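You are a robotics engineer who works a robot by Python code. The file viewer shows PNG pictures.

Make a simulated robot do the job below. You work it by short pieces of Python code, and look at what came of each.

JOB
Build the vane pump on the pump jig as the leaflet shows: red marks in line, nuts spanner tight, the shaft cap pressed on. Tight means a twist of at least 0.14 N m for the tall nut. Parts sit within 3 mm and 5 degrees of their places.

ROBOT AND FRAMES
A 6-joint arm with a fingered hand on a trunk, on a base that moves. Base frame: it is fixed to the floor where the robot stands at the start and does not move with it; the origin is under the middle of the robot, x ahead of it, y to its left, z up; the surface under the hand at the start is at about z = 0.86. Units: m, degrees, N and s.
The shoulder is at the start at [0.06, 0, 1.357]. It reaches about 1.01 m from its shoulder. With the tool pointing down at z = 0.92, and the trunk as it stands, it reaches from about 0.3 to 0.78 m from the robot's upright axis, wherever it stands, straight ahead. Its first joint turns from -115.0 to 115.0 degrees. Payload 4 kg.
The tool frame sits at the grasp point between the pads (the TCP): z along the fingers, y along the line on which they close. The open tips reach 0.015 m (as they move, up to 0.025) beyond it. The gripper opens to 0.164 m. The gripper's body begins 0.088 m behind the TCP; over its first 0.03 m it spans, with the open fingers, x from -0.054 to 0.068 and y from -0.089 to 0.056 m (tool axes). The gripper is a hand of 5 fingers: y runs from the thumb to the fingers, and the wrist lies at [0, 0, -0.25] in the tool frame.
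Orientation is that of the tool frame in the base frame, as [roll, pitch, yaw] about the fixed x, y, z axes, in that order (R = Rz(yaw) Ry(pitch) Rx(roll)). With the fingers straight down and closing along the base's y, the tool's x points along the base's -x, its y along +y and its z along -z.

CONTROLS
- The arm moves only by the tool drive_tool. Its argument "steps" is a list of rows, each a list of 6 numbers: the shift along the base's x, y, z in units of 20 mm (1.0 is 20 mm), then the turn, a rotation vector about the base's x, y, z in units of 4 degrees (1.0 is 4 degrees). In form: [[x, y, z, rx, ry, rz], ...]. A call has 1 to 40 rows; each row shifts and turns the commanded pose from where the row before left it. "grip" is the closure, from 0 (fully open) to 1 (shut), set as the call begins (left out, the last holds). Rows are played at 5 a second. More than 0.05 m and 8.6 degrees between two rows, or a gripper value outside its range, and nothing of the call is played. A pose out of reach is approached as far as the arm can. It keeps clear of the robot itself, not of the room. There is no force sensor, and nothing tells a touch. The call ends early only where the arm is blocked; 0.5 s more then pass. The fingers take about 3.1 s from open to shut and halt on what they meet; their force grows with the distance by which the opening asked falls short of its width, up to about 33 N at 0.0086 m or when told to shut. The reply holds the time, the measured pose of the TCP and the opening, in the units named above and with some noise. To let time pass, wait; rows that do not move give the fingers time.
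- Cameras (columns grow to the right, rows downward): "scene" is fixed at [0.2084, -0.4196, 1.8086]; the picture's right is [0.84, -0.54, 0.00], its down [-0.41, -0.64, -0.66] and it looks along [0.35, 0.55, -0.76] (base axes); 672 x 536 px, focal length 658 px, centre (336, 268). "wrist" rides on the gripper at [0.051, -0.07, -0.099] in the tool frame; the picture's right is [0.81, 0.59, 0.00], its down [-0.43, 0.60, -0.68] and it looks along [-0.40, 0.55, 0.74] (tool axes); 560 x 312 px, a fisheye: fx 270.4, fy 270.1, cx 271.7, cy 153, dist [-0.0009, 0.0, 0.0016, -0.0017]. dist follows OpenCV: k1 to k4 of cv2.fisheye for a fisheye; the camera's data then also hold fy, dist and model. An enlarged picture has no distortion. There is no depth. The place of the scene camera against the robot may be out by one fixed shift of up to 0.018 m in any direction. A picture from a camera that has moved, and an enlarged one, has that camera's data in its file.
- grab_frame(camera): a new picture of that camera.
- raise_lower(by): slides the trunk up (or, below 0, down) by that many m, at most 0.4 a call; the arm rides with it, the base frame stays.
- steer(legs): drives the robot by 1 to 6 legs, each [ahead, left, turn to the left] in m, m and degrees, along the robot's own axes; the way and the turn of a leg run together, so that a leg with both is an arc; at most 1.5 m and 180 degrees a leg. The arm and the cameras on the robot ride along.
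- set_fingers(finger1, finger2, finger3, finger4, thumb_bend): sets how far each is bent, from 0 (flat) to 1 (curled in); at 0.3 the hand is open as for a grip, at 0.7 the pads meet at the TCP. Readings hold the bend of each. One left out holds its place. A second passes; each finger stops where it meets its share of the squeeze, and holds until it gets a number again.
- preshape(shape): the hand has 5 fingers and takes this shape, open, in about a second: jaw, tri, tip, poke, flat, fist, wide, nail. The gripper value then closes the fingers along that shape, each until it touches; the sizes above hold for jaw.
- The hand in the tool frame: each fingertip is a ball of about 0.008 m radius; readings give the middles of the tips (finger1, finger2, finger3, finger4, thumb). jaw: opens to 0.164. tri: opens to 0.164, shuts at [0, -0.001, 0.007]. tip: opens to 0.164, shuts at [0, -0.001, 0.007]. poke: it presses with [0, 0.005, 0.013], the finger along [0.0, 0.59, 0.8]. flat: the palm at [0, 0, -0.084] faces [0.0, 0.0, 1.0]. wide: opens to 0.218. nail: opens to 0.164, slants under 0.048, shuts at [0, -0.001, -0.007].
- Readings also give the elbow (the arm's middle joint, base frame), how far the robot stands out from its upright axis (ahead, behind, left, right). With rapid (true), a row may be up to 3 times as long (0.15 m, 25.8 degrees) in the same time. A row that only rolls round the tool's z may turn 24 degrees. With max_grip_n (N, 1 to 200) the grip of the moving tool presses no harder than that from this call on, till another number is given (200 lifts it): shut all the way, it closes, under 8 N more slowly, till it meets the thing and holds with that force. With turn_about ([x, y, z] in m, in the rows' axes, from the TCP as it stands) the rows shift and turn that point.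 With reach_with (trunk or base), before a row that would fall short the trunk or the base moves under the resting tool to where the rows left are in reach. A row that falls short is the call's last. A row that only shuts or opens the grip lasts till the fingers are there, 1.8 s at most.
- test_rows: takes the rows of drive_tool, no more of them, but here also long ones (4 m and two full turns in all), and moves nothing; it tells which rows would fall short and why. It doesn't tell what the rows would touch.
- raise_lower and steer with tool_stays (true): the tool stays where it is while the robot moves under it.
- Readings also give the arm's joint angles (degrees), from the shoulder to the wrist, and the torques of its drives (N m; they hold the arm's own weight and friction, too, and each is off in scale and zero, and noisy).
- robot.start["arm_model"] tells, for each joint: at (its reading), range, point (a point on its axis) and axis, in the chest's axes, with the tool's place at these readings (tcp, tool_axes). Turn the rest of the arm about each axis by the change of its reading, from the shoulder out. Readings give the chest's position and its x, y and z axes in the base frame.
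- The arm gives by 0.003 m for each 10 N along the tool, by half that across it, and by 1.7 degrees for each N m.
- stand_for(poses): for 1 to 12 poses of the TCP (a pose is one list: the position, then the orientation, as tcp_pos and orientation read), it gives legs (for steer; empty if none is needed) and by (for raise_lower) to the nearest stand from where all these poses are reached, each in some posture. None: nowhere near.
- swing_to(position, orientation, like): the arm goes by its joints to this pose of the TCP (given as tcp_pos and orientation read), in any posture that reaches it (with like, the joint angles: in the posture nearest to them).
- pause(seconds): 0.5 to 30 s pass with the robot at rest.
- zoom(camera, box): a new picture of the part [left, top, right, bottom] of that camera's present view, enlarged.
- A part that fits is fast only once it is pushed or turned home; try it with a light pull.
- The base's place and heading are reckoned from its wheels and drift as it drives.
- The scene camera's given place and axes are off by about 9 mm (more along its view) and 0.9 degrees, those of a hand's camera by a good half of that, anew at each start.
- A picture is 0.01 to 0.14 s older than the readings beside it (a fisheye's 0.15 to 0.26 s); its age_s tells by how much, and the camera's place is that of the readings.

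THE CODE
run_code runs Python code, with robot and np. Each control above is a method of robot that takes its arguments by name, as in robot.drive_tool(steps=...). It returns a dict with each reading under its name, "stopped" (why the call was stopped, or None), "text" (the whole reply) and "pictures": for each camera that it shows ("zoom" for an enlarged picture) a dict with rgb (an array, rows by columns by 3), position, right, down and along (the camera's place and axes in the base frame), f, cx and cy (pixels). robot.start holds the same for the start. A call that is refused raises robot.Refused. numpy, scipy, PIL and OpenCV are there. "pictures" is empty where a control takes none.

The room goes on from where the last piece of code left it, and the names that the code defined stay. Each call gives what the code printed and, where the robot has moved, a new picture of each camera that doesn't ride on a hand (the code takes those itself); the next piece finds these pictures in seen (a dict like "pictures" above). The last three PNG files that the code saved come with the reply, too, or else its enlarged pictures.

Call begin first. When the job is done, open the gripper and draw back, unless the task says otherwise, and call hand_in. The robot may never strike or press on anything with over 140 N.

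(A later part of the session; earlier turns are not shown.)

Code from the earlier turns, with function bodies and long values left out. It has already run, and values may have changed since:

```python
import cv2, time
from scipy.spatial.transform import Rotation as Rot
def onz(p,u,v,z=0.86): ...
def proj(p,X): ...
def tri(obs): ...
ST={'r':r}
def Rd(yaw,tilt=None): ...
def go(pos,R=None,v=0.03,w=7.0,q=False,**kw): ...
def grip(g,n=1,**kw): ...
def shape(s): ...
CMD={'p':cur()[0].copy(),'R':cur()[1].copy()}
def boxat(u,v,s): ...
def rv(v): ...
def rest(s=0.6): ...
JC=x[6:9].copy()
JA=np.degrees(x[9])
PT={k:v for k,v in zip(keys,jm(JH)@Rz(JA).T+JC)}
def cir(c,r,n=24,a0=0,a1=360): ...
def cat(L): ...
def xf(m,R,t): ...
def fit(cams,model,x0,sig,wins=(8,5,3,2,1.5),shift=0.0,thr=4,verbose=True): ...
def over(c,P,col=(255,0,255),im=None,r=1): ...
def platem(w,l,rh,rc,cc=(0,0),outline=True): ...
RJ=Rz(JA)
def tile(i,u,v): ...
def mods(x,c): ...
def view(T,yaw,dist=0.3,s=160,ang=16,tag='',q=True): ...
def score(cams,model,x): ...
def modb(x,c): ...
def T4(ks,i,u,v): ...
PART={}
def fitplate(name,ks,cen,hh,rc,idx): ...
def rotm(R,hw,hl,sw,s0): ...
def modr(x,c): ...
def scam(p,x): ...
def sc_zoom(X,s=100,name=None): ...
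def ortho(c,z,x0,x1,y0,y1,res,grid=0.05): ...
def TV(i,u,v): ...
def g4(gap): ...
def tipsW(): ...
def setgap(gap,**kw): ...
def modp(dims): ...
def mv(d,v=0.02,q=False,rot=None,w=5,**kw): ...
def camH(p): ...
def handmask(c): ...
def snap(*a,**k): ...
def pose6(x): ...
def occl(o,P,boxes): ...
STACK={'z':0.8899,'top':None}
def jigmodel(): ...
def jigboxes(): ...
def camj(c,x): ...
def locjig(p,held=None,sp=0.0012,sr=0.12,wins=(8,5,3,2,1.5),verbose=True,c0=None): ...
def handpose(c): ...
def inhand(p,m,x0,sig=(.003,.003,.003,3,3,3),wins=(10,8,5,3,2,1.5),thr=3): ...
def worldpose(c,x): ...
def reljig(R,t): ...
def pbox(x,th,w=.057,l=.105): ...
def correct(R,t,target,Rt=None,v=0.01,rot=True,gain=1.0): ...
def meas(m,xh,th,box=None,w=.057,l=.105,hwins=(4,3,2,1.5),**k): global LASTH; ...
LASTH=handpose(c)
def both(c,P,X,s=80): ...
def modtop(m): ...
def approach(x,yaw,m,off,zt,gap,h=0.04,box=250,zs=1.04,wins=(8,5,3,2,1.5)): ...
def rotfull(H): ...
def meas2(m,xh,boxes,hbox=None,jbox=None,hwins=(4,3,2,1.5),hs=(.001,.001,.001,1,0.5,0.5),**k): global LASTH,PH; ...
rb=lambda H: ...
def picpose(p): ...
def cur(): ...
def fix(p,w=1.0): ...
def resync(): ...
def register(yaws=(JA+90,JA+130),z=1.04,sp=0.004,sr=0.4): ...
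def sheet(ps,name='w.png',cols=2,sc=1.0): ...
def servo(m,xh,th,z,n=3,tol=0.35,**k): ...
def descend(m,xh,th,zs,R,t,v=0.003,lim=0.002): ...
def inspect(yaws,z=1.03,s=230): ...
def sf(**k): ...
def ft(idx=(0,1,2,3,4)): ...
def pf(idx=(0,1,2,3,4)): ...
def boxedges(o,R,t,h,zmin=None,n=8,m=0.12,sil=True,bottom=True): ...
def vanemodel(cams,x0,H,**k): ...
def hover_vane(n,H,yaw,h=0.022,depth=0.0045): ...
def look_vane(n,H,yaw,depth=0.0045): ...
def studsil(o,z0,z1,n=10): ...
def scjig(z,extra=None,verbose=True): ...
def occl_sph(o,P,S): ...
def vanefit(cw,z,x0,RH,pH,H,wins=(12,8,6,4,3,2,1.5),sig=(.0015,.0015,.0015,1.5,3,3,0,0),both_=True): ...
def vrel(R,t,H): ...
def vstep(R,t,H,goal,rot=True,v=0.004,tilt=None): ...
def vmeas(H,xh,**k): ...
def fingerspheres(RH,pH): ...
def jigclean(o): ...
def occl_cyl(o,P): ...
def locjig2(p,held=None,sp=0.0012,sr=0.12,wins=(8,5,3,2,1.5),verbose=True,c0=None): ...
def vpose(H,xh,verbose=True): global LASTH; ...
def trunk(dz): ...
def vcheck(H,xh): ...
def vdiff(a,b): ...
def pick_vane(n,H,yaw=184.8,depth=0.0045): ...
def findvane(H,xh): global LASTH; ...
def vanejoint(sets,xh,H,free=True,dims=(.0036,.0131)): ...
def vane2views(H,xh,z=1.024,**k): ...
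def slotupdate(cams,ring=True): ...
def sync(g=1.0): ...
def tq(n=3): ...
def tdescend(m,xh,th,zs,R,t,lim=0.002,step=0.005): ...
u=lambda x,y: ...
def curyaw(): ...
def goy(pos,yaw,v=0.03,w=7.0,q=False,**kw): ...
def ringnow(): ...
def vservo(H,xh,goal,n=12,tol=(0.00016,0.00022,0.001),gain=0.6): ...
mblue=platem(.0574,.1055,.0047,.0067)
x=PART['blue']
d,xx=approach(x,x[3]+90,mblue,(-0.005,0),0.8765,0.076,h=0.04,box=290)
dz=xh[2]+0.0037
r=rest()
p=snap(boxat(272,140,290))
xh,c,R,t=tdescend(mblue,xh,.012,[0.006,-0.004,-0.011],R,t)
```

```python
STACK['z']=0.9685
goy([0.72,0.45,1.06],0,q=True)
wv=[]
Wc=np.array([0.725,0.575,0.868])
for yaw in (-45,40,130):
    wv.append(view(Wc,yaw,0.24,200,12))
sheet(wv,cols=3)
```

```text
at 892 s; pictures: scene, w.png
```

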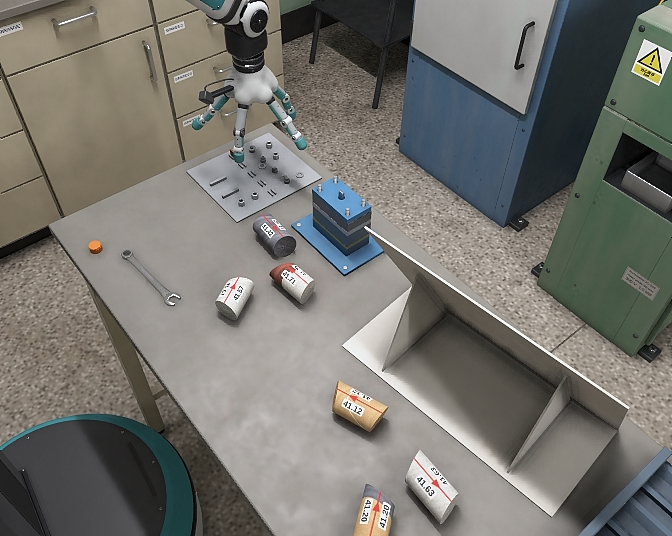

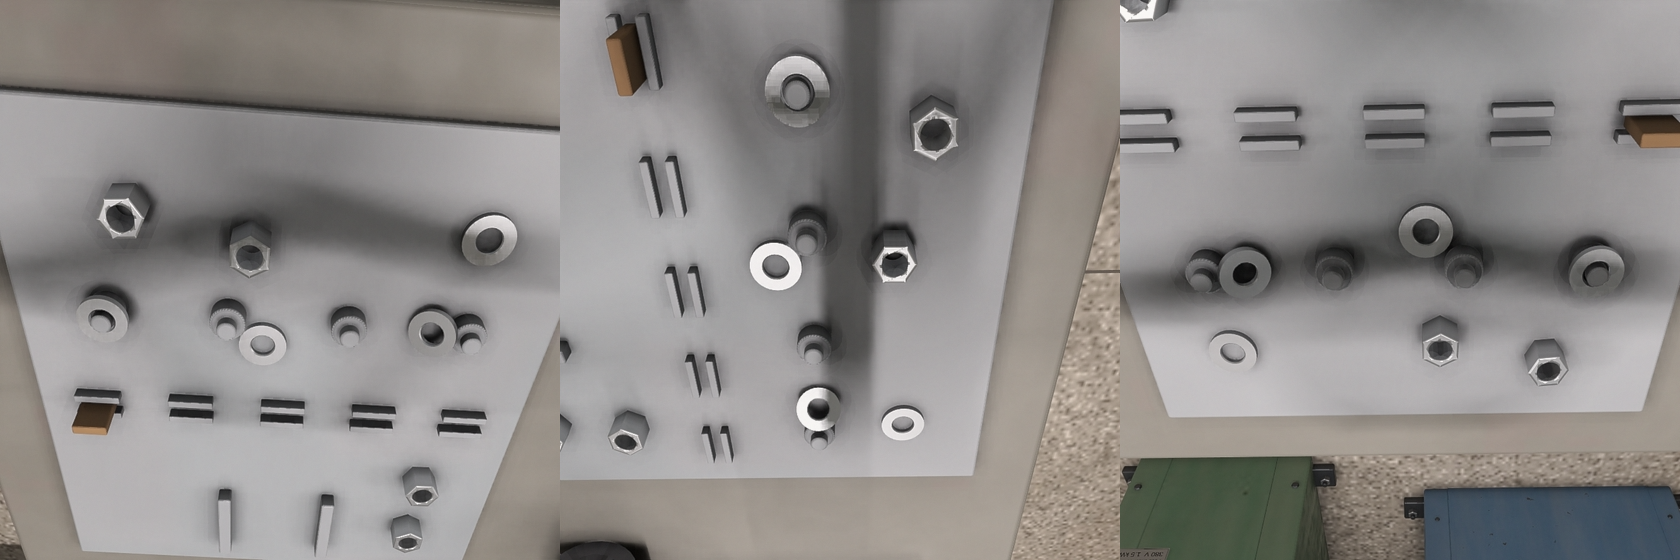

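```python
def WV(i,u,v): return (wv[i],u-560*i,v)
def wm(ro,ri): return cat([cir((0,0,0),ro,32),cir((0,0,0),ri,20)])
def modw(x,c): return xf(wm(x[5],x[6]),rv(np.radians([x[3],x[4],0])),x[:3])
ims=[c['rgb'].copy() for c in wv]
for n,o,t0 in [('w1',[(0,102,319),(1,797,92),(2,1597,273)],(0,0)),('w2',[(0,262,344),(1,775,266),(2,1426,231)],(0,0)),('w3',[(0,432,331),(1,818,409),(2,1245,273)],(-22,0)),('w4',[(0,490,241),(1,903,423),(2,1233,352)],(0,0))]:
    X,e=tri([WV(*q) for q in o]); x,inf=fit(wv,modw,[*X,*t0,.0085,.0045],[.001,.001,.001,8,8,.0005,.0005],wins=(6,4,3,2,1.5),shift=0.0005); PART[n]=x
    for i,c in enumerate(inf['cams']): ims[i]=over(c,modw(x,c)[0],im=ims[i],r=0.5)
for n,o in dict(p1=[(0,101,321),(1,797,95),(2,1598,276)],p2=[(0,227,329),(1,806,243),(2,1467,278)],p3=[(0,349,336),(1,814,354),(2,1332,279)],p4=[(0,471,342),(1,819,442),(2,1203,281)]).items():
    PT[n],e=tri([WV(*q) for q in o]); print(n,PT[n],e)
def hexp(af,z=0,rot=0): r=af/np.sqrt(3); return [(r*np.cos(a),r*np.sin(a),z) for a in np.radians(np.arange(6)*60+rot)]
for n,o in dict(n4=[(0,121,218),(1,935,135),(2,1548,370)],n3=[(0,250,258),(1,894,266),(2,1440,349)],n2=[(0,422,495),(1,626,440)],n1=[(0,406,538)]).items():
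    if len(o)>1: PT[n],e=tri([WV(*q) for q in o]); print(n,PT[n],e)
sheet(ims,cols=3)
```

```text
fit [ 0.7086  0.6386  0.8747 -0.0008 -0.2577  0.0091  0.0048] n 129/156 med 0.13 inl 0.95
fit [ 0.7014  0.5807  0.8665 -0.2524 -0.4088  0.009   0.0047] n 156/156 med 0.11 inl 0.92
fit [  0.7188   0.5199   0.8704 -29.7798   1.4549   0.0091   0.0045] n 137/156 med 0.17 inl 0.91
fit [ 0.7549  0.5105  0.8667 -0.4406  0.0412  0.009   0.0047] n 142/156 med 0.13 inl 0.93
p1 [0.7088 0.6386 0.8759] [0.0006, 0.0001, 0.0006]
p2 [0.7125 0.5947 0.8758] [0.0009, 0.0001, 0.0008]
p3 [0.7162 0.5503 0.8751] [0.0003, 0.0004, 0.0003]
p4 [0.7201 0.5062 0.8751] [0.0002, 0.0003, 0.0002]
n4 [0.7485 0.6303 0.876 ] [0.0007, 0.0005, 0.0003]
n3 [0.7415 0.5888 0.8765] [0.0004, 0.0004, 0.0003]
n2 [0.6389 0.5011 0.8752] [0.0003, 0.0003]
at 892 s; pictures: w.png
```

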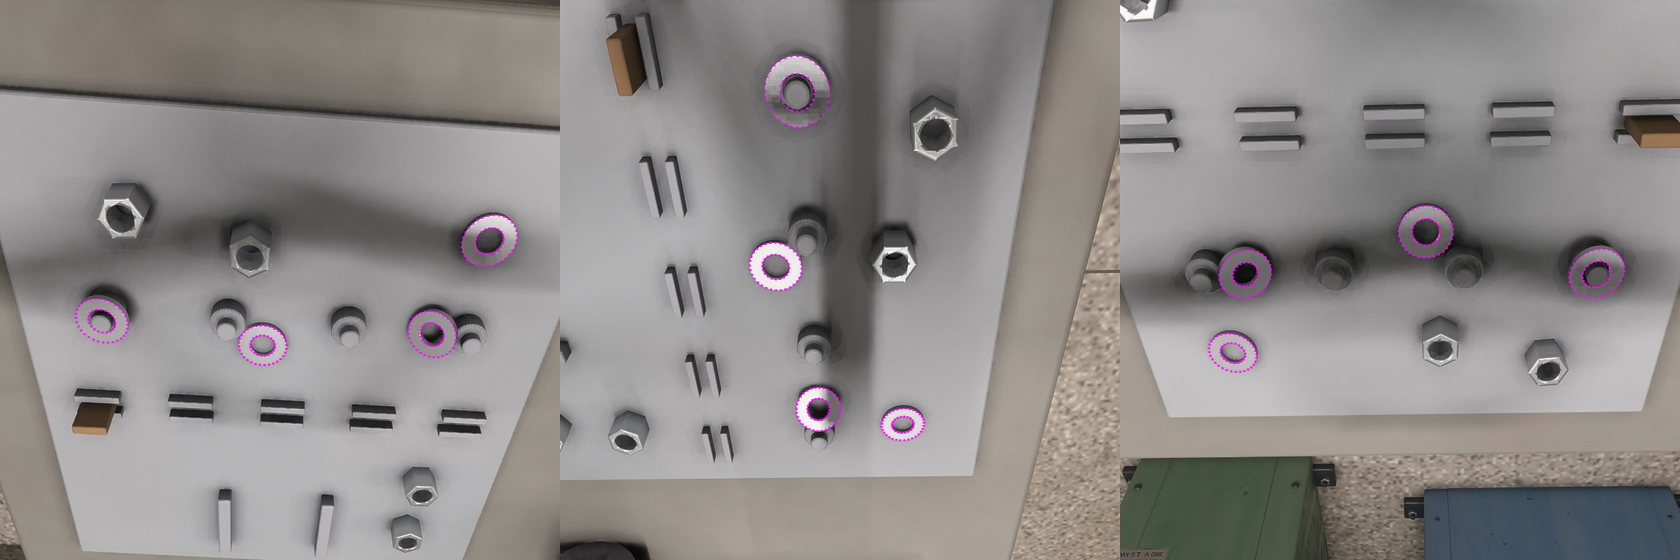

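```python
mw=wm(.009,.0047)
def look_w(x,box=130,wins=(14,10,6,4,3,2,1.5)):
    rest(); c=fix(snap(boxat(272,130,box))); xx,inf=fit([c],modw,x,[.002,.002,.0003,0,0,0,0],wins=wins); return c,xx,handpose(c)[1]
trunk(-0.08)
x=PART['w1']; goy([x[0],x[1],0.97],5,q=True); setgap(0.030); pf()
goy([x[0],x[1],0.90],5,v=0.015,q=True)
c,xx,pH=look_w(x); d=np.r_[xx[:2],xx[2]-0.0012+0.0062]-pH; print(d*1000)
sheet([over(c,modw(xx,c)[0],r=0.6),sc_zoom(x[:3],90)])
```

```text
bend [0.0, 0.66, 0.66, 0.09, 0.62] [110.7 -35.6  -8.8] [11.4 15.5  5. ] [-10.7  15.9   5.2] [-106.9  -35.6   -6.2] [ -0.4 -20.5   5. ]
fit [ 0.7078  0.6384  0.8747 -0.0008 -0.2577  0.0091  0.0048] n 48/52 med 0.16 inl 0.96
[ -0.5028  -1.2266 -19.6703]
at 902 s; pictures: scene, w.png
```

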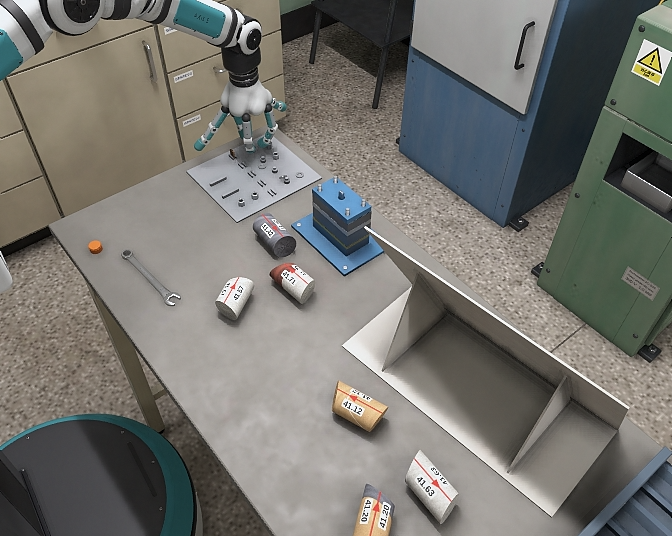

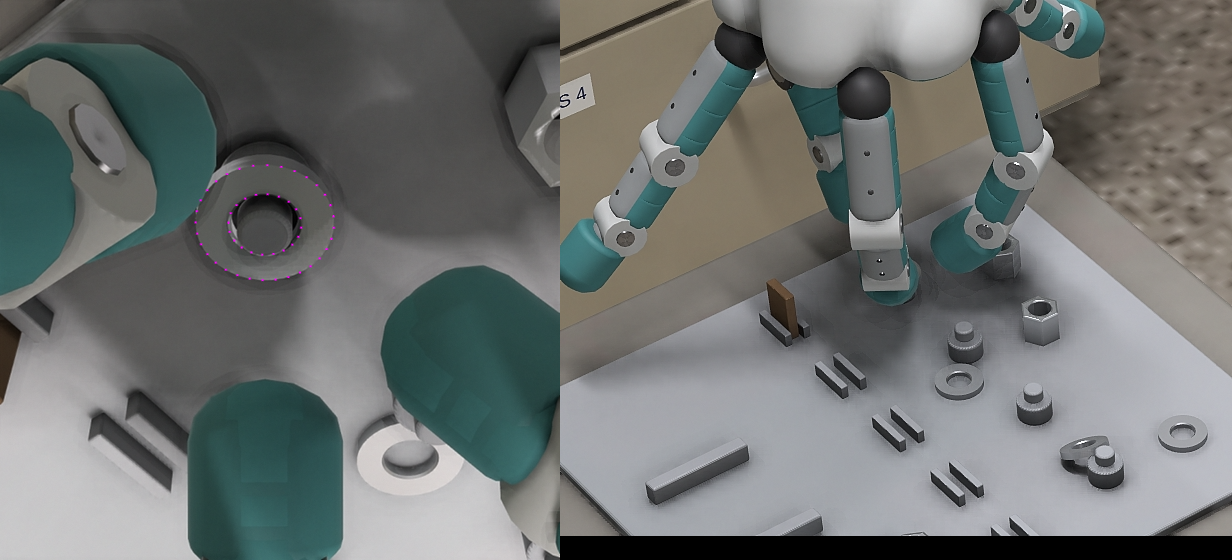

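```python
mv(d+[0,0,0.002],v=0.005,q=True)
c,xx,pH=look_w(xx,wins=(8,6,4,3,2,1.5)); d=np.r_[xx[:2],xx[2]-0.0012+0.0057]-pH; print(d*1000)
if np.hypot(*d[:2])>0.0009: mv(np.r_[d[:2],0],q=True)
trunk(d[2]); r=grip(1.0,n=4,max_grip_n=6); rest(0.8); print(r['finger_gap']); pf()
a=snap(boxat(272,140,110))
trunk(0.012); mv([0,0,0.02],v=0.008,q=True); rest(); pf()
p=snap(boxat(272,140,110))
def inhand_w(p,x0,m=None,sig=(.0015,.0015,.0015,0,6,6),wins=(20,14,10,6,4,3,2,1.5)): return inhand(p,mw if m is None else m,x0,sig=sig,wins=wins)
xh=inhand_w(p,[0,0,-0.0045,0,0,0])
sheet([a,over(camH(p),xf(mw,*pose6(xh))[0],r=0.7),sc_zoom(CMD['p'],70)],cols=3,sc=0.8)
```

```text
fit [ 0.7085  0.637   0.875  -0.0008 -0.2577  0.0091  0.0048] n 45/52 med 0.19 inl 0.93
[ 0.1003  0.4364 -2.6201]
0.0132
bend [0.16, 0.67, 0.66, 0.19, 0.67] [101.6 -32.9  -2.3] [ 8.2 11.2  5.8] [-8.7 13.4  7.3] [-97.8 -32.8  -0.5] [  0.1 -13.6   6.7]
bend [0.2, 0.67, 0.66, 0.21, 0.67] [ 96.6 -30.4   0.7] [ 7.3 11.9  6.8] [-9.1 13.5  6.3] [-96.  -30.7   1.8] [  0.1 -13.6   6.7]
in hand mm [-0.23 -0.9  -4.37] deg [ 0.    2.37 -0.7 ] n 26/52 med 0.17 inl 0.88 sd [0.22 0.19 0.35] [0.   0.36 0.37]
at 910 s; pictures: scene, w.png
```

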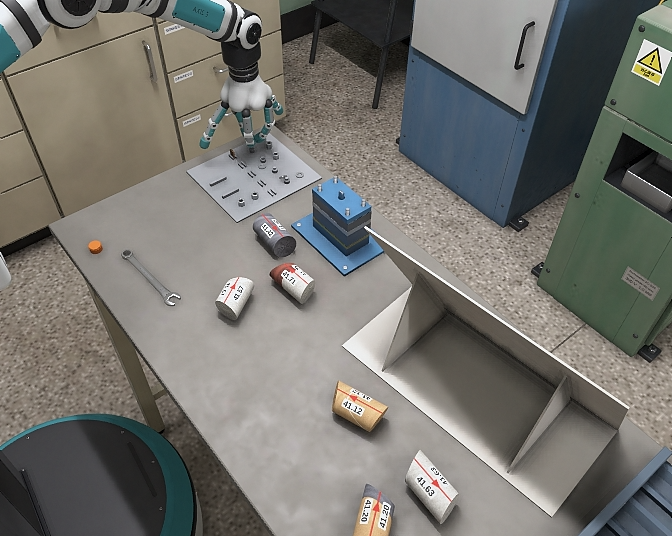

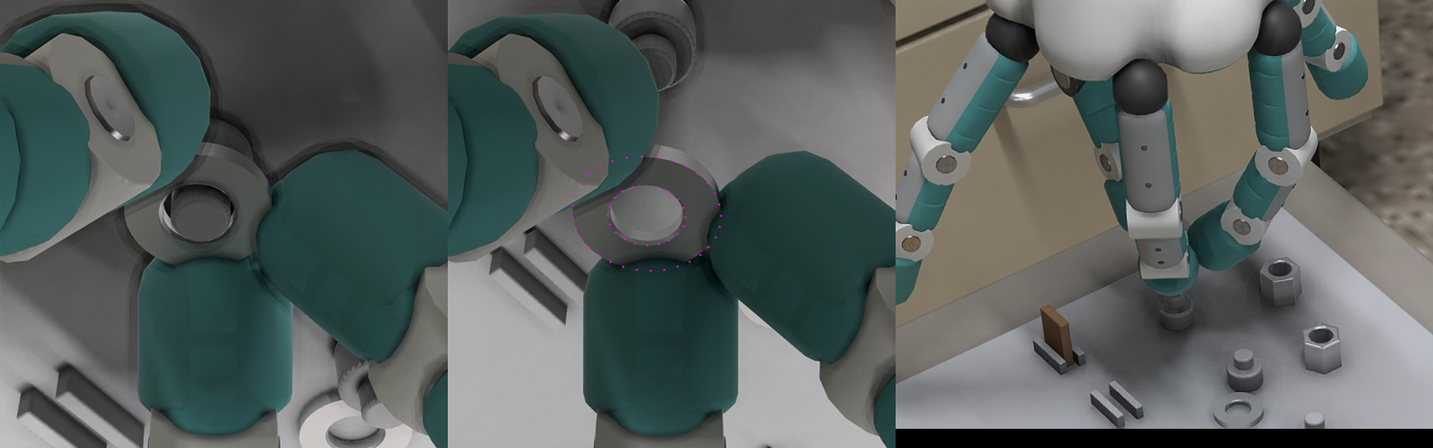

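```python
SD=dict(a=np.array([-.019,.041,0]),b=np.array([.019,.041,0]),c=np.array([-.019,-.041,0]),d=np.array([.019,-.041,0]))
SY=dict(a=166,b=50,c=230,d=-14)
def hpose(held=None,box=None,verbose=False):
    global LASTH
    rest(); pj=snap(box or boxat(272,150,300)); c=locjig(pj,held,verbose=verbose,wins=(10,8,5,3,2,1.5)); LASTH=handpose(c); ST['cj']=c; return LASTH
def spose(s,xh,verbose=True):
    RH,pH=hpose(); R0,t0=pose6(xh); R,t=RH@R0,pH+RH@t0; d=RJ.T@(t-JC)-SD[s]; n=RJ.T@R[:,2]; a=np.degrees([-n[1],n[0]])
    if verbose: print('  at stud',s,(d*1000).round(2),'tilt',a.round(1),'tq',ST['r']['joint torques'])
    return R,t,d,a
def sstep(R,t,d,goal,level=False,v=0.005,gain=1.0):
    pH=LASTH[1]; dR=np.eye(3)
    if level:
        n=R[:,2]; ax=np.cross(n,[0,0,1]); dR=rv(ax/np.linalg.norm(ax)*np.arccos(n[2]))
    g=t+RJ@((np.array(goal)-d)*gain); mv(g+dR@(pH-t)-pH,v=v,rot=np.degrees(Rot.from_matrix(dR).as_rotvec()),q=True)
def sservo(s,xh,z,tol=0.0005,n=8,tl=1.5):
    for i in range(n):
        R,t,d,a=spose(s,xh)
        if np.hypot(*d[:2])<tol and abs(d[2]-z)<0.0015 and np.hypot(*a)<tl: break
        if i<n-1: sstep(R,t,d,[0,0,z],level=np.hypot(*a)>=tl,gain=1.0 if np.linalg.norm(d-[0,0,z])>0.002 else 0.75)
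    return R,t,d,a
def tostud(s,z=1.03,dy=0):
    if CMD['p'][2]<z: mv([0,0,z-CMD['p'][2]],q=True)
    X=JC+RJ@SD[s]; goy([X[0],X[1],z],JA+SY[s]+dy,q=True); goy([X[0],X[1],z-0.025],JA+SY[s]+dy,v=0.012,q=True)
tostud('b'); rest(); p=snap(boxat(272,140,110)); xh=inhand_w(p,xh,wins=(6,4,3,2,1.5))
R,t,d,a=sservo('b',xh,0.006)
c=ST['cj']; sheet([over(c,np.vstack([c['vis'],xf(mw,R,t)[0]]),r=0.6),snap(boxat(272,140,110)),sc_zoom(t,70)],cols=3)
```

```text
in hand mm [-0.6  -0.79 -4.24] deg [ 0.    0.74 -1.26] n 30/52 med 0.34 inl 0.93 sd [0.21 0.17 0.32] [0.   0.39 0.37]
  at stud b [-2.22  0.19 19.53] tilt [-0.5 -1.6] tq [0.46, -24.59, 0.43, -9.7, 0.37, -0.07, 0.24]
  at stud b [ 0.64 -0.5   5.98] tilt [0.1 0.2] tq [0.78, -25.52, 0.45, -9.62, 0.39, -0.08, 0.25]
  at stud b [ 0.56 -0.52  5.98] tilt [0.1 0.1] tq [0.42, -25.35, 0.39, -9.76, 0.37, -0.07, 0.28]
  at stud b [-1.11 -0.54  6.84] tilt [0.2 0.1] tq [0.54, -25.27, 0.54, -9.78, 0.37, -0.04, 0.24]
  at stud b [-0.45 -0.14  5.75] tilt [0.1 0.2] tq [0.64, -25.2, 0.5, -9.83, 0.42, -0.01, 0.22]
at 921 s; pictures: scene, w.png
```

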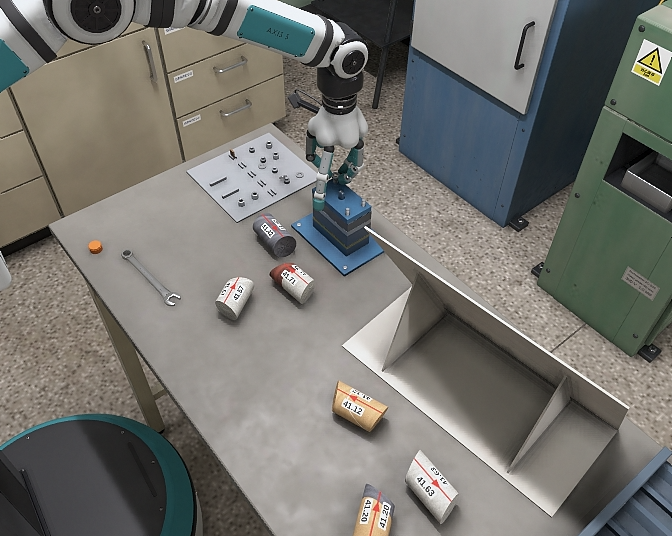

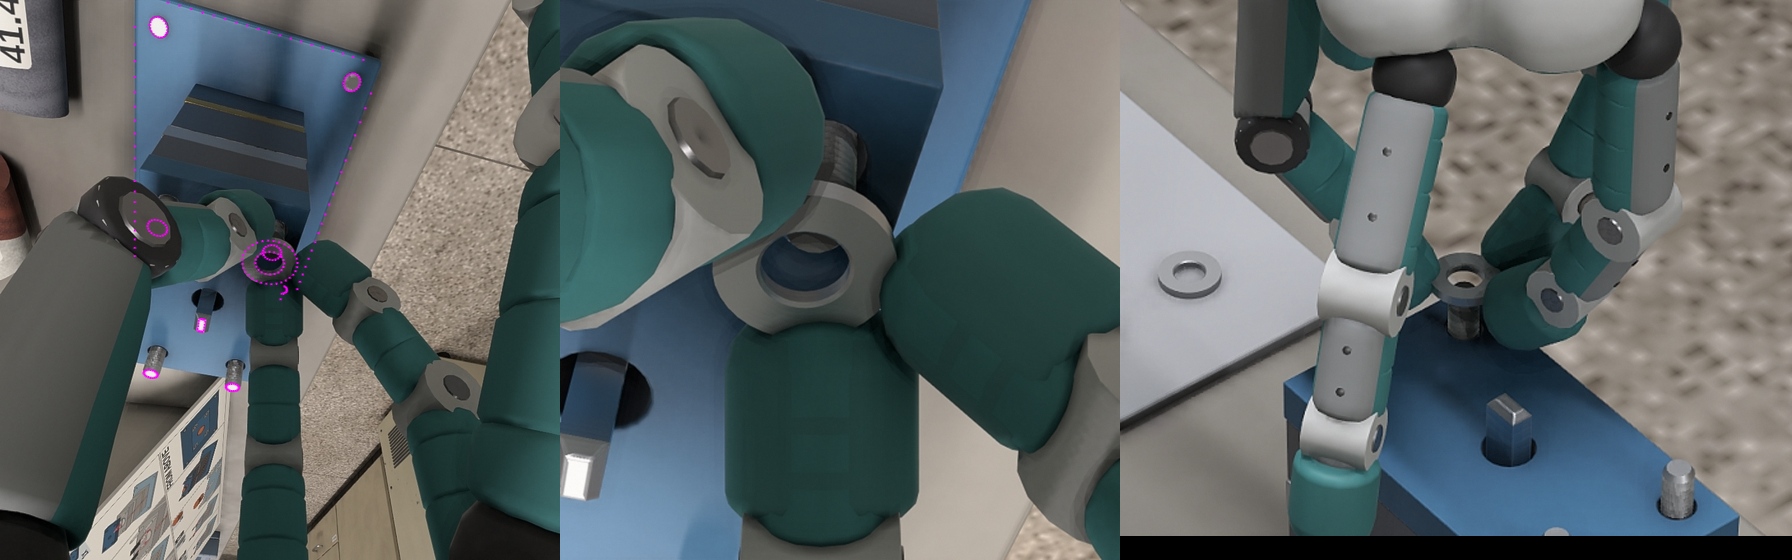

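```python
trunk(-0.004); trunk(-0.004); R,t,d,a=spose('b',xh); p=snap(boxat(272,140,110)); x2=inhand_w(p,xh,wins=(6,4,3,2,1.5))
if abs(x2[2]-xh[2])<0.0015 and np.abs(x2[4:]-xh[4:]).max()<5:
    setgap(0.03); rest(); trunk(0.008); mv([0,0,0.03],v=0.01,q=True); rest()
sheet([p,snap(boxat(272,110,130)),sc_zoom(t,70)],cols=3,sc=0.8)
```

```text
at stud b [-0.32  0.19 -1.57] tilt [0.1 0.1] tq [0.65, -24.92, 0.41, -9.55, 0.35, 0.0, 0.27]
in hand mm [-0.93 -0.84 -3.1 ] deg [ 0.    3.63 -1.26] n 30/52 med 0.22 inl 0.80 sd [0.21 0.17 0.32] [0.   0.3  0.37]
at 928 s; pictures: scene, w.png
```

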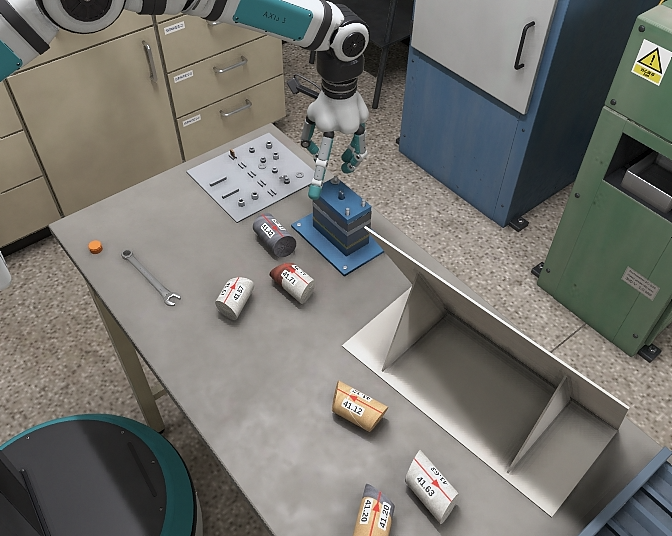

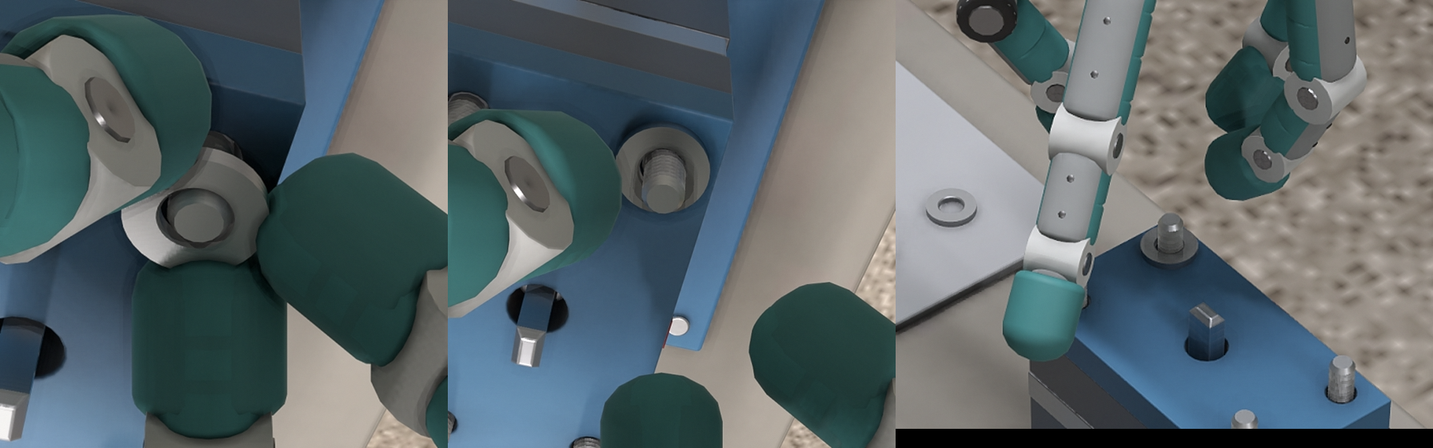

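```python
mv([0,0,0.02],q=True); x=PART['w4']; goy([x[0],x[1],1.02],10,q=True); shape('nail'); setgap(0.028); rest(); pf()
goy([x[0],x[1],0.885],10,v=0.015,q=True); print(tipsW())
c,xx,pH=look_w(x); d=np.r_[xx[:2],0.868]-pH; print(d*1000)
sheet([over(c,modw(xx,c)[0],r=0.6),sc_zoom(x[:3]+[-0.02,0,0.01],110)])
```

```text
bend [0.0, 0.69, 0.69, 0.0, 0.57] [111.2 -35.6  -9. ] [13.3 17.8 -6.9] [-12.9  17.7  -7.1] [-112.4  -36.2   -9.7] [  0.5 -22.3  -7.8]
[[0.8583 0.5648 0.894 ]
 [0.7711 0.4952 0.8919]
 [0.7453 0.4908 0.8921]
 [0.638  0.5266 0.8947]
 [0.7516 0.5325 0.8928]]
fit [ 0.7538  0.5118  0.8672 -0.4406  0.0412  0.009   0.0047] n 40/52 med 0.23 inl 0.82
[  0.1176  -0.074  -14.4284]
at 938 s; pictures: scene, w.png
```

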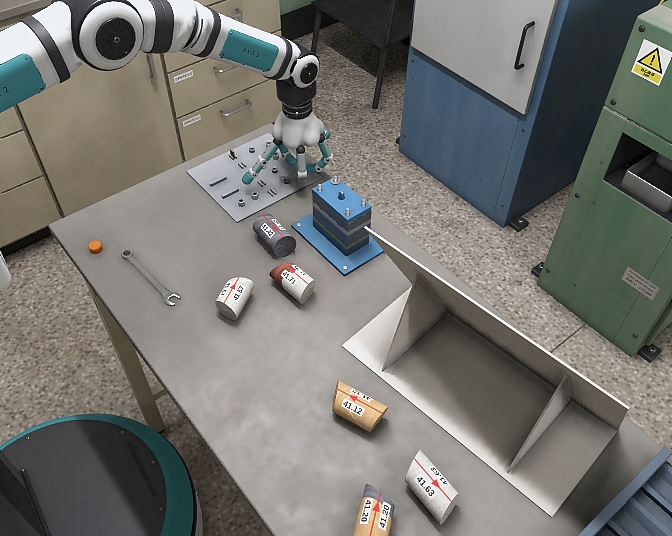

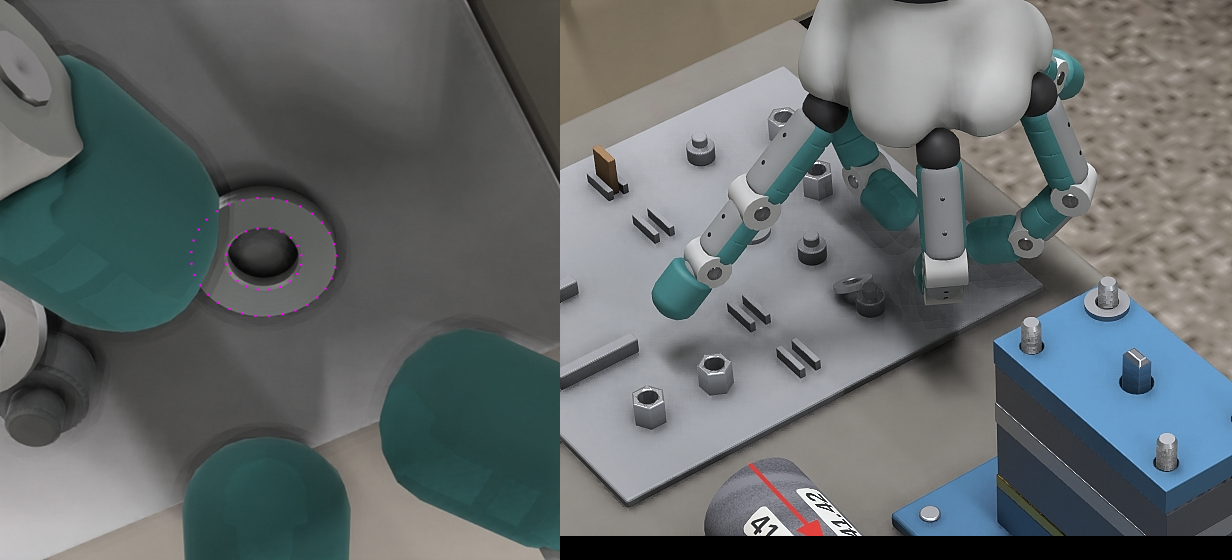

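```python
def touchdown(step=0.0008,n=10,th=0.9):
    t0=tq(3)
    for i in range(n):
        trunk(-step); t1=tq(2); print('  z',ST['r']['tcp_pos'][2],'dJ2 %.2f dJ4 %.2f'%(t1[1]-t0[1],t1[3]-t0[3]),np.array(ST['r']['fingertips'])[:,2])
        if (t1[1]-t0[1])>th: return True
    return False
trunk(d[2]); c,xx,pH=look_w(xx,wins=(8,6,4,3,2,1.5)); print((xx[:3]-pH)*1000)
ok=touchdown()
a=snap(boxat(272,140,110))
r=grip(1.0,n=4,max_grip_n=5); rest(0.8); print(r['finger_gap'],tq(1)); pf()
b=snap(boxat(272,140,110))
mv([0,0,0.024],v=0.008,q=True); rest(); pf()
p=snap(boxat(272,140,110))
sheet([a,b,p,sc_zoom(CMD['p'],70)],cols=4)
```

```text
fit [ 0.7546  0.5116  0.8674 -0.4406  0.0412  0.009   0.0047] n 45/52 med 0.27 inl 0.82
[ 0.203   0.3694 -0.5956]
  z 0.8689 dJ2 -0.13 dJ4 -0.05 [-0.009  -0.0069 -0.0071 -0.0097 -0.0078]
  z 0.8668 dJ2 -0.19 dJ4 -0.26 [-0.009  -0.0069 -0.0071 -0.0097 -0.0078]
  z 0.8676 dJ2 -0.05 dJ4 -0.11 [-0.009  -0.0069 -0.0071 -0.0097 -0.0078]
  z 0.8651 dJ2 0.72 dJ4 0.35 [-0.009  -0.0069 -0.0071 -0.0097 -0.0078]
  z 0.8658 dJ2 1.69 dJ4 0.84 [-0.009  -0.008  -0.0081 -0.0097 -0.0071]
0.0116 [  0.65 -24.39   0.35  -8.85   0.27  -0.61   0.22]
bend [0.16, 0.73, 0.73, 0.11, 0.61] [ 99.9 -32.2  -0.5] [ 8.5 11.5 -6.9] [-9.7 10.9 -6.9] [-106.3  -34.4   -4.3] [  0.1 -13.4  -7.7]
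bend [0.16, 0.73, 0.73, 0.15, 0.61] [ 99.9 -32.2  -0.5] [ 8.5 11.5 -6.9] [-9.7 10.9 -6.9] [-101.9  -33.5   -1.1] [  0.1 -13.4  -7.7]
at 953 s; pictures: scene, w.png
```

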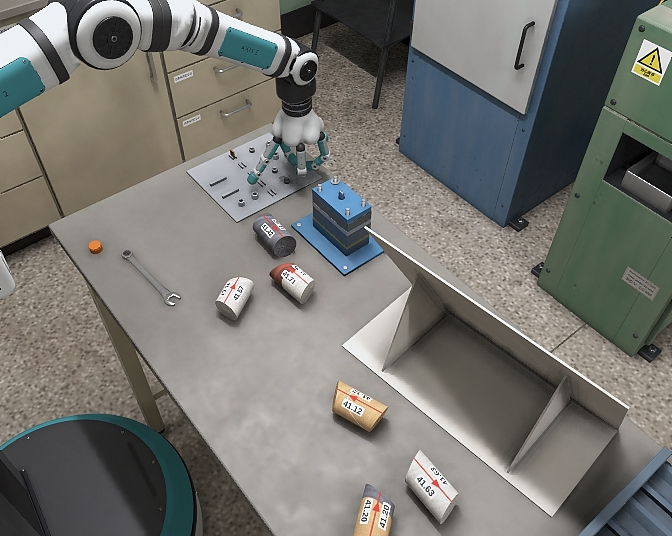

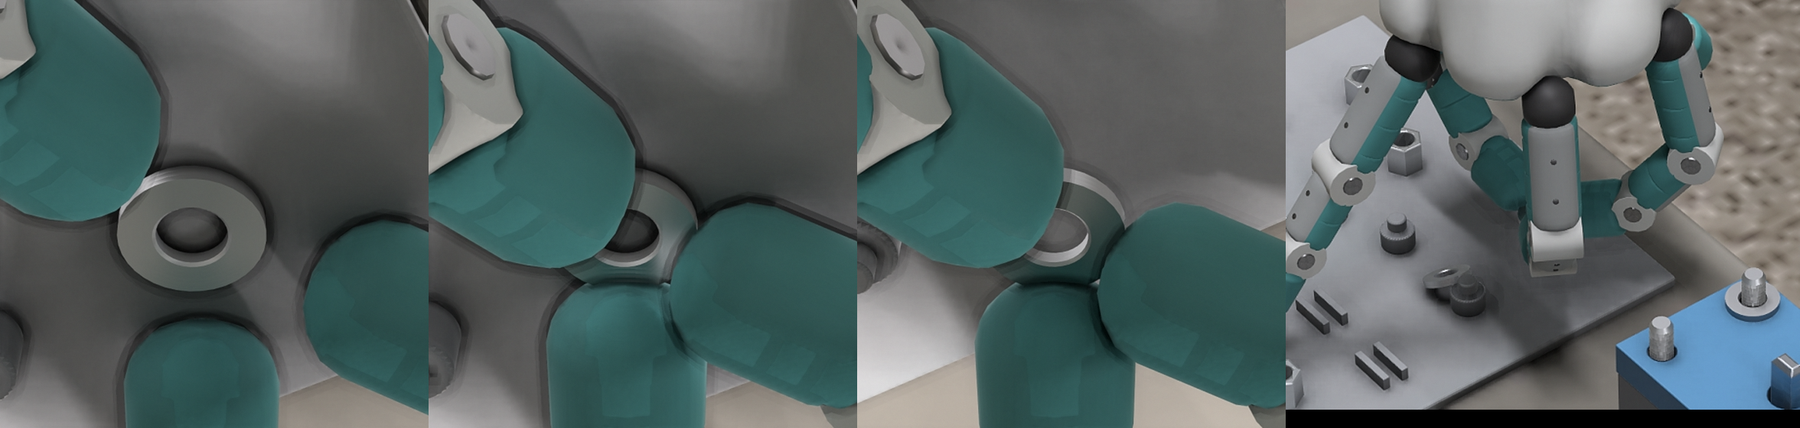

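```python
xh=inhand_w(p,[0,0,0.002,0,0,0]); im0=over(camH(p),xf(mw,*pose6(xh))[0],r=0.7)
tostud('a',z=1.02); rest(); p=snap(boxat(272,140,110)); xh=inhand_w(p,xh,wins=(8,6,4,3,2,1.5))
R,t,d,a=sservo('a',xh,0.007,tl=3)
c=ST['cj']; sheet([im0,over(camH(p),xf(mw,*pose6(xh))[0],r=0.7),over(c,np.vstack([c['vis'],xf(mw,R,t)[0]]),r=0.6),(lambda z:over(z,xf(mw,R,t)[0],r=0.5))(sc_zoom(t,60))],cols=4)
```

```text
in hand mm [-1.17  0.25  3.2 ] deg [0.   1.17 3.68] n 15/52 med 0.26 inl 0.87 sd [0.71 0.49 0.96] [0.   0.92 0.63]
in hand mm [-1.7   0.82  3.7 ] deg [0.   5.78 2.89] n 17/52 med 0.14 inl 0.88 sd [0.6  0.42 0.83] [0.   0.67 0.38]
  at stud a [-1.69  1.74 15.94] tilt [-1.3  6. ] tq [0.46, -23.15, 0.39, -9.19, 0.3, -0.1, 0.2]
  at stud a [ 1.06 -0.05  7.19] tilt [-0.3  0.1] tq [0.29, -22.67, 0.46, -9.14, 0.36, -0.18, 0.24]
  at stud a [ 0.25 -0.56  7.09] tilt [-0.2  0.1] tq [0.54, -22.7, 0.29, -9.15, 0.34, -0.22, 0.27]
  at stud a [-0.09 -0.19  7.11] tilt [-0.2  0.1] tq [0.48, -22.52, 0.42, -9.11, 0.35, -0.22, 0.23]
at 967 s; pictures: scene, w.png
```

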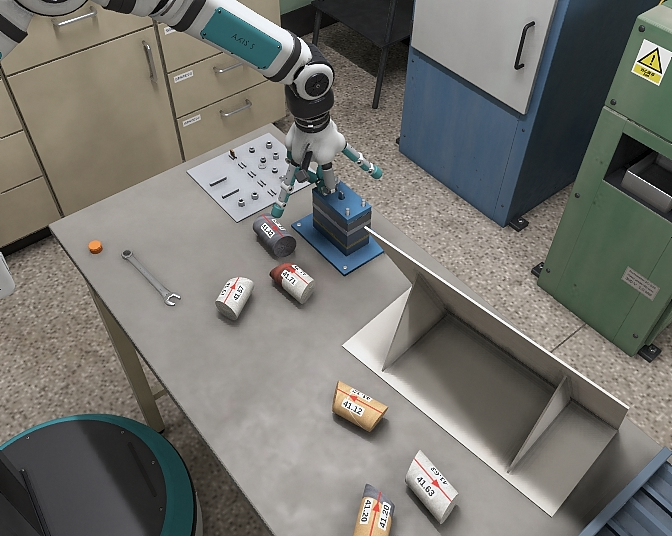

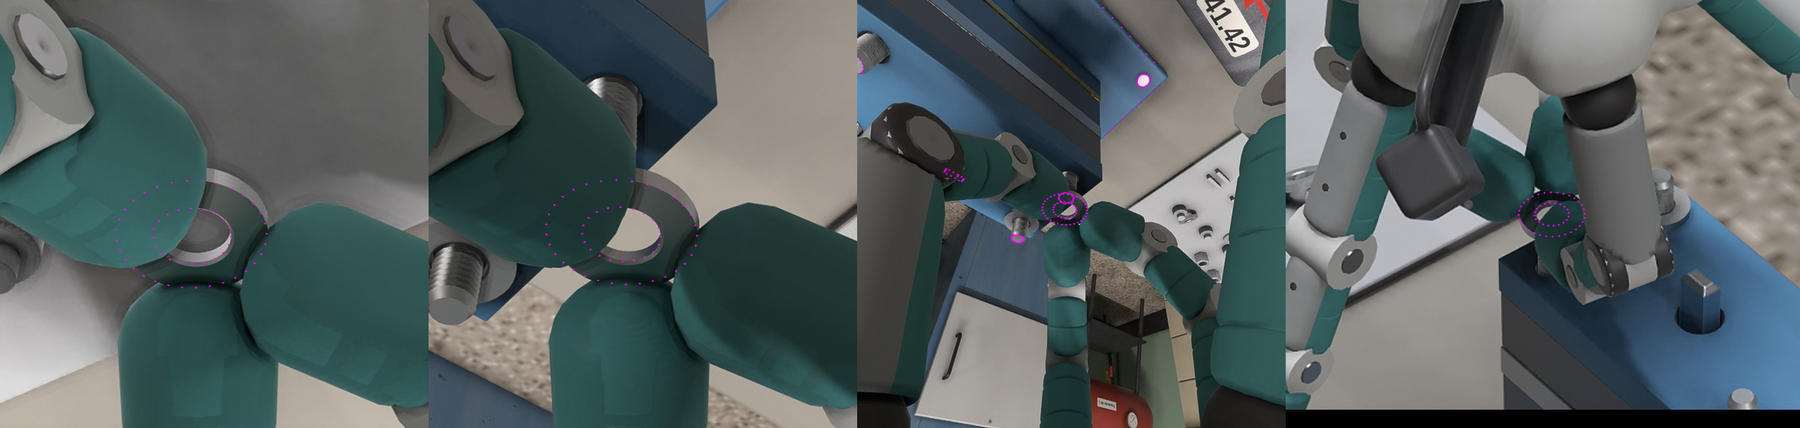

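```python
def twoview(m,xh,sig=(.001,.001,.0015,0,4,4),wins=(10,7,5,3,2,1.5),hb=110,name='w.png'):
    RH,pH=hpose(); pz=snap(boxat(272,140,hb)); c=ST['cj']; cw=dict(pz,position=c['position'],right=c['right'],down=c['down'],along=c['along'])
    z=sc_zoom(pH+RH@xh[:3],90); z['hand']=cv2.erode(handmask(z),np.ones((5,5)))
    mod=lambda x,c: xf(xf(m,*pose6(x)),RH,pH)
    x,inf=fit([cw,z],mod,xh,sig,wins=wins,thr=3,verbose=False); print('two views',(x[:3]*1000).round(2),x[3:].round(1),'n %d/%d med %.2f inl %.2f'%(inf['n'],inf['tot'],inf['med'],inf['inl']),(inf['sd'][:3]*1000).round(2))
    u,v=proj(z,pH+RH@x[:3]); s,k=112,5; u0=int(u-s/2); v0=int(v-s/2); im=cv2.resize(z['rgb'][v0:v0+s,u0:u0+s],None,fx=k,fy=k,interpolation=cv2.INTER_CUBIC); im=(255*(im/255.)**0.7).astype(np.uint8)
    sheet([over(cw,mod(x,cw)[0],r=0.7),over(dict(z,rgb=im,f=z['f']*k,cx=(z['cx']-u0+0.5)*k-0.5,cy=(z['cy']-v0+0.5)*k-0.5),mod(x,z)[0],r=0.8)],name=name,sc=0.8); return x
X=JC+RJ@SD['a']; mv([0,0,0.015],q=True); goy([X[0],X[1],1.005],98,q=True)
x2=twoview(mw,np.array([-0.0005,-0.0001,0.002,0,1,2]))
```

```text
two views [-1.2   0.32  3.04] [0.  3.1 2.4] n 38/104 med 0.27 inl 0.76 [0.05 0.03 0.05]
at 971 s; pictures: scene, w.png
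```

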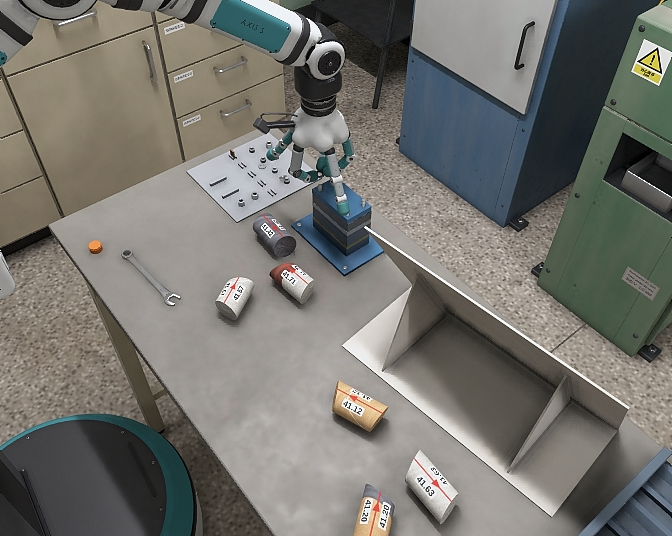

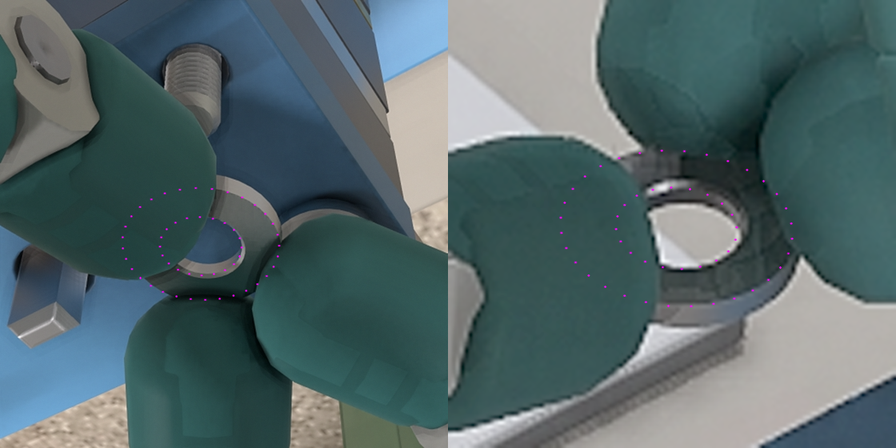

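```python
xh=x2.copy()
def put_washer(s,xh,zend,dy=0,go_=True,gap=0.03):
    if go_: X=JC+RJ@SD[s]; goy([X[0],X[1],max(1.0,CMD['p'][2])],JA+SY[s]+dy,q=True)
    R,t,d,a=sservo(s,xh,0.007,tl=3.5,tol=0.00045); ref=snap(boxat(272,140,110))
    dz=zend-d[2]; n=int(np.ceil(abs(dz)/0.004))
    for i in range(n): trunk(dz/n)
    R,t,d,a=spose(s,xh); p=snap(boxat(272,140,110)); x2=inhand_w(p,xh,wins=(6,4,3,2,1.5),sig=(.0005,.0005,.0005,0,4,4)); ST['dz']=-dz
    sheet([ref,p,sc_zoom(t,60)],cols=3,sc=0.8); return x2
x2=put_washer('a',xh,-0.004)
```

```text
at stud a [-0.47  0.99 26.01] tilt [-1.5  3.9] tq [0.41, -23.0, 0.57, -9.58, 0.32, -0.07, 0.29]
  at stud a [1.1  0.06 6.55] tilt [-0.2 -0.3] tq [0.58, -22.94, 0.47, -9.3, 0.33, -0.17, 0.25]
  at stud a [-0.56  0.25  6.62] tilt [-0.2 -0.3] tq [0.63, -22.73, 0.49, -9.24, 0.35, -0.19, 0.26]
  at stud a [-0.05 -0.04  7.55] tilt [-0.2 -0.3] tq [0.55, -22.8, 0.63, -9.03, 0.35, -0.2, 0.2]
  at stud a [-0.17 -0.38 -3.87] tilt [-0.2 -0.4] tq [0.7, -23.05, 0.31, -9.17, 0.37, -0.17, 0.22]
in hand mm [-1.23  0.47  3.11] deg [0.   2.06 1.7 ] n 13/52 med 0.13 inl 0.77 sd [0.27 0.19 0.37] [0.   0.43 0.69]
at 980 s; pictures: scene, w.png
```

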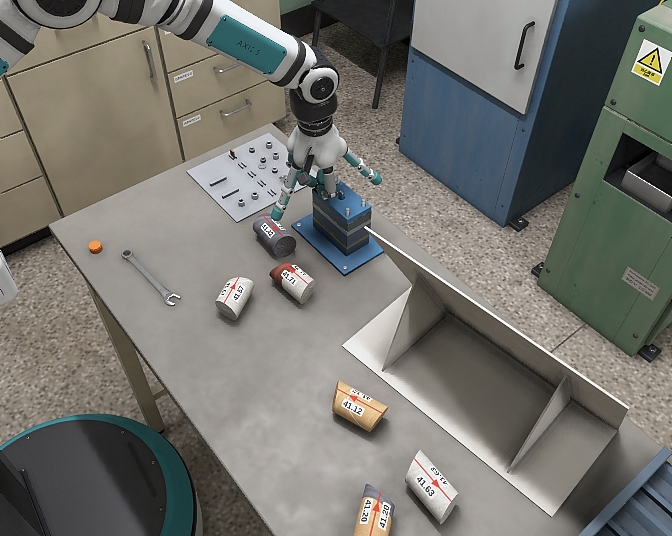

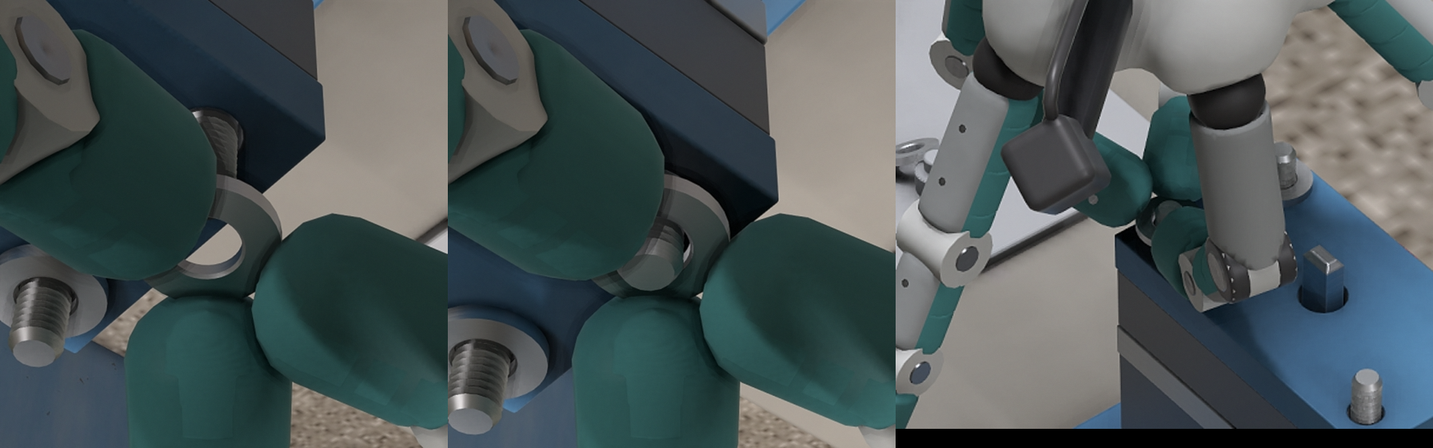

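```python
def release(gap=0.03,up=0.03):
    setgap(gap); rest(); trunk(ST['dz']); mv([0,0,up],v=0.01,q=True); rest()
trunk(-0.002); ST['dz']+=0.002; release(); s1=sc_zoom(JC,60)
for uv in [(224,497),(224,549),(326,503),(322,556)]: print(onz(wv[0],*uv,0.872))
def plan(X,yaw,gap=0.028,z=0.868,nail=True):
    im=ortho(wv[0],z,0.56,0.80,0.44,0.70,0.0004,0.02)
    f=lambda x,y:(int((0.70-y)/0.0004),int((0.80-x)/0.0004))
    for az,r0,r1 in [(90,gap/2+0.008,0.052),(-54,gap/2+0.008,0.052),(-126,gap/2+0.008,0.052),(18,0.10,0.118),(162,0.10,0.118)]:
        u=np.array([np.cos(np.radians(yaw+az)),np.sin(np.radians(yaw+az))])
        for r in np.linspace(r0,r1,4): cv2.circle(im,f(*(X[:2]+r*u)),int(0.0085/0.0004),(255,0,255),1)
    return im
sheet([plan(PART['w2'],32),s1])
```

```text
[0.6192 0.5882 0.872 ]
[0.5806 0.5853 0.872 ]
[0.6227 0.5414 0.872 ]
[0.583  0.5361 0.872 ]
at 986 s; pictures: scene, w.png
```

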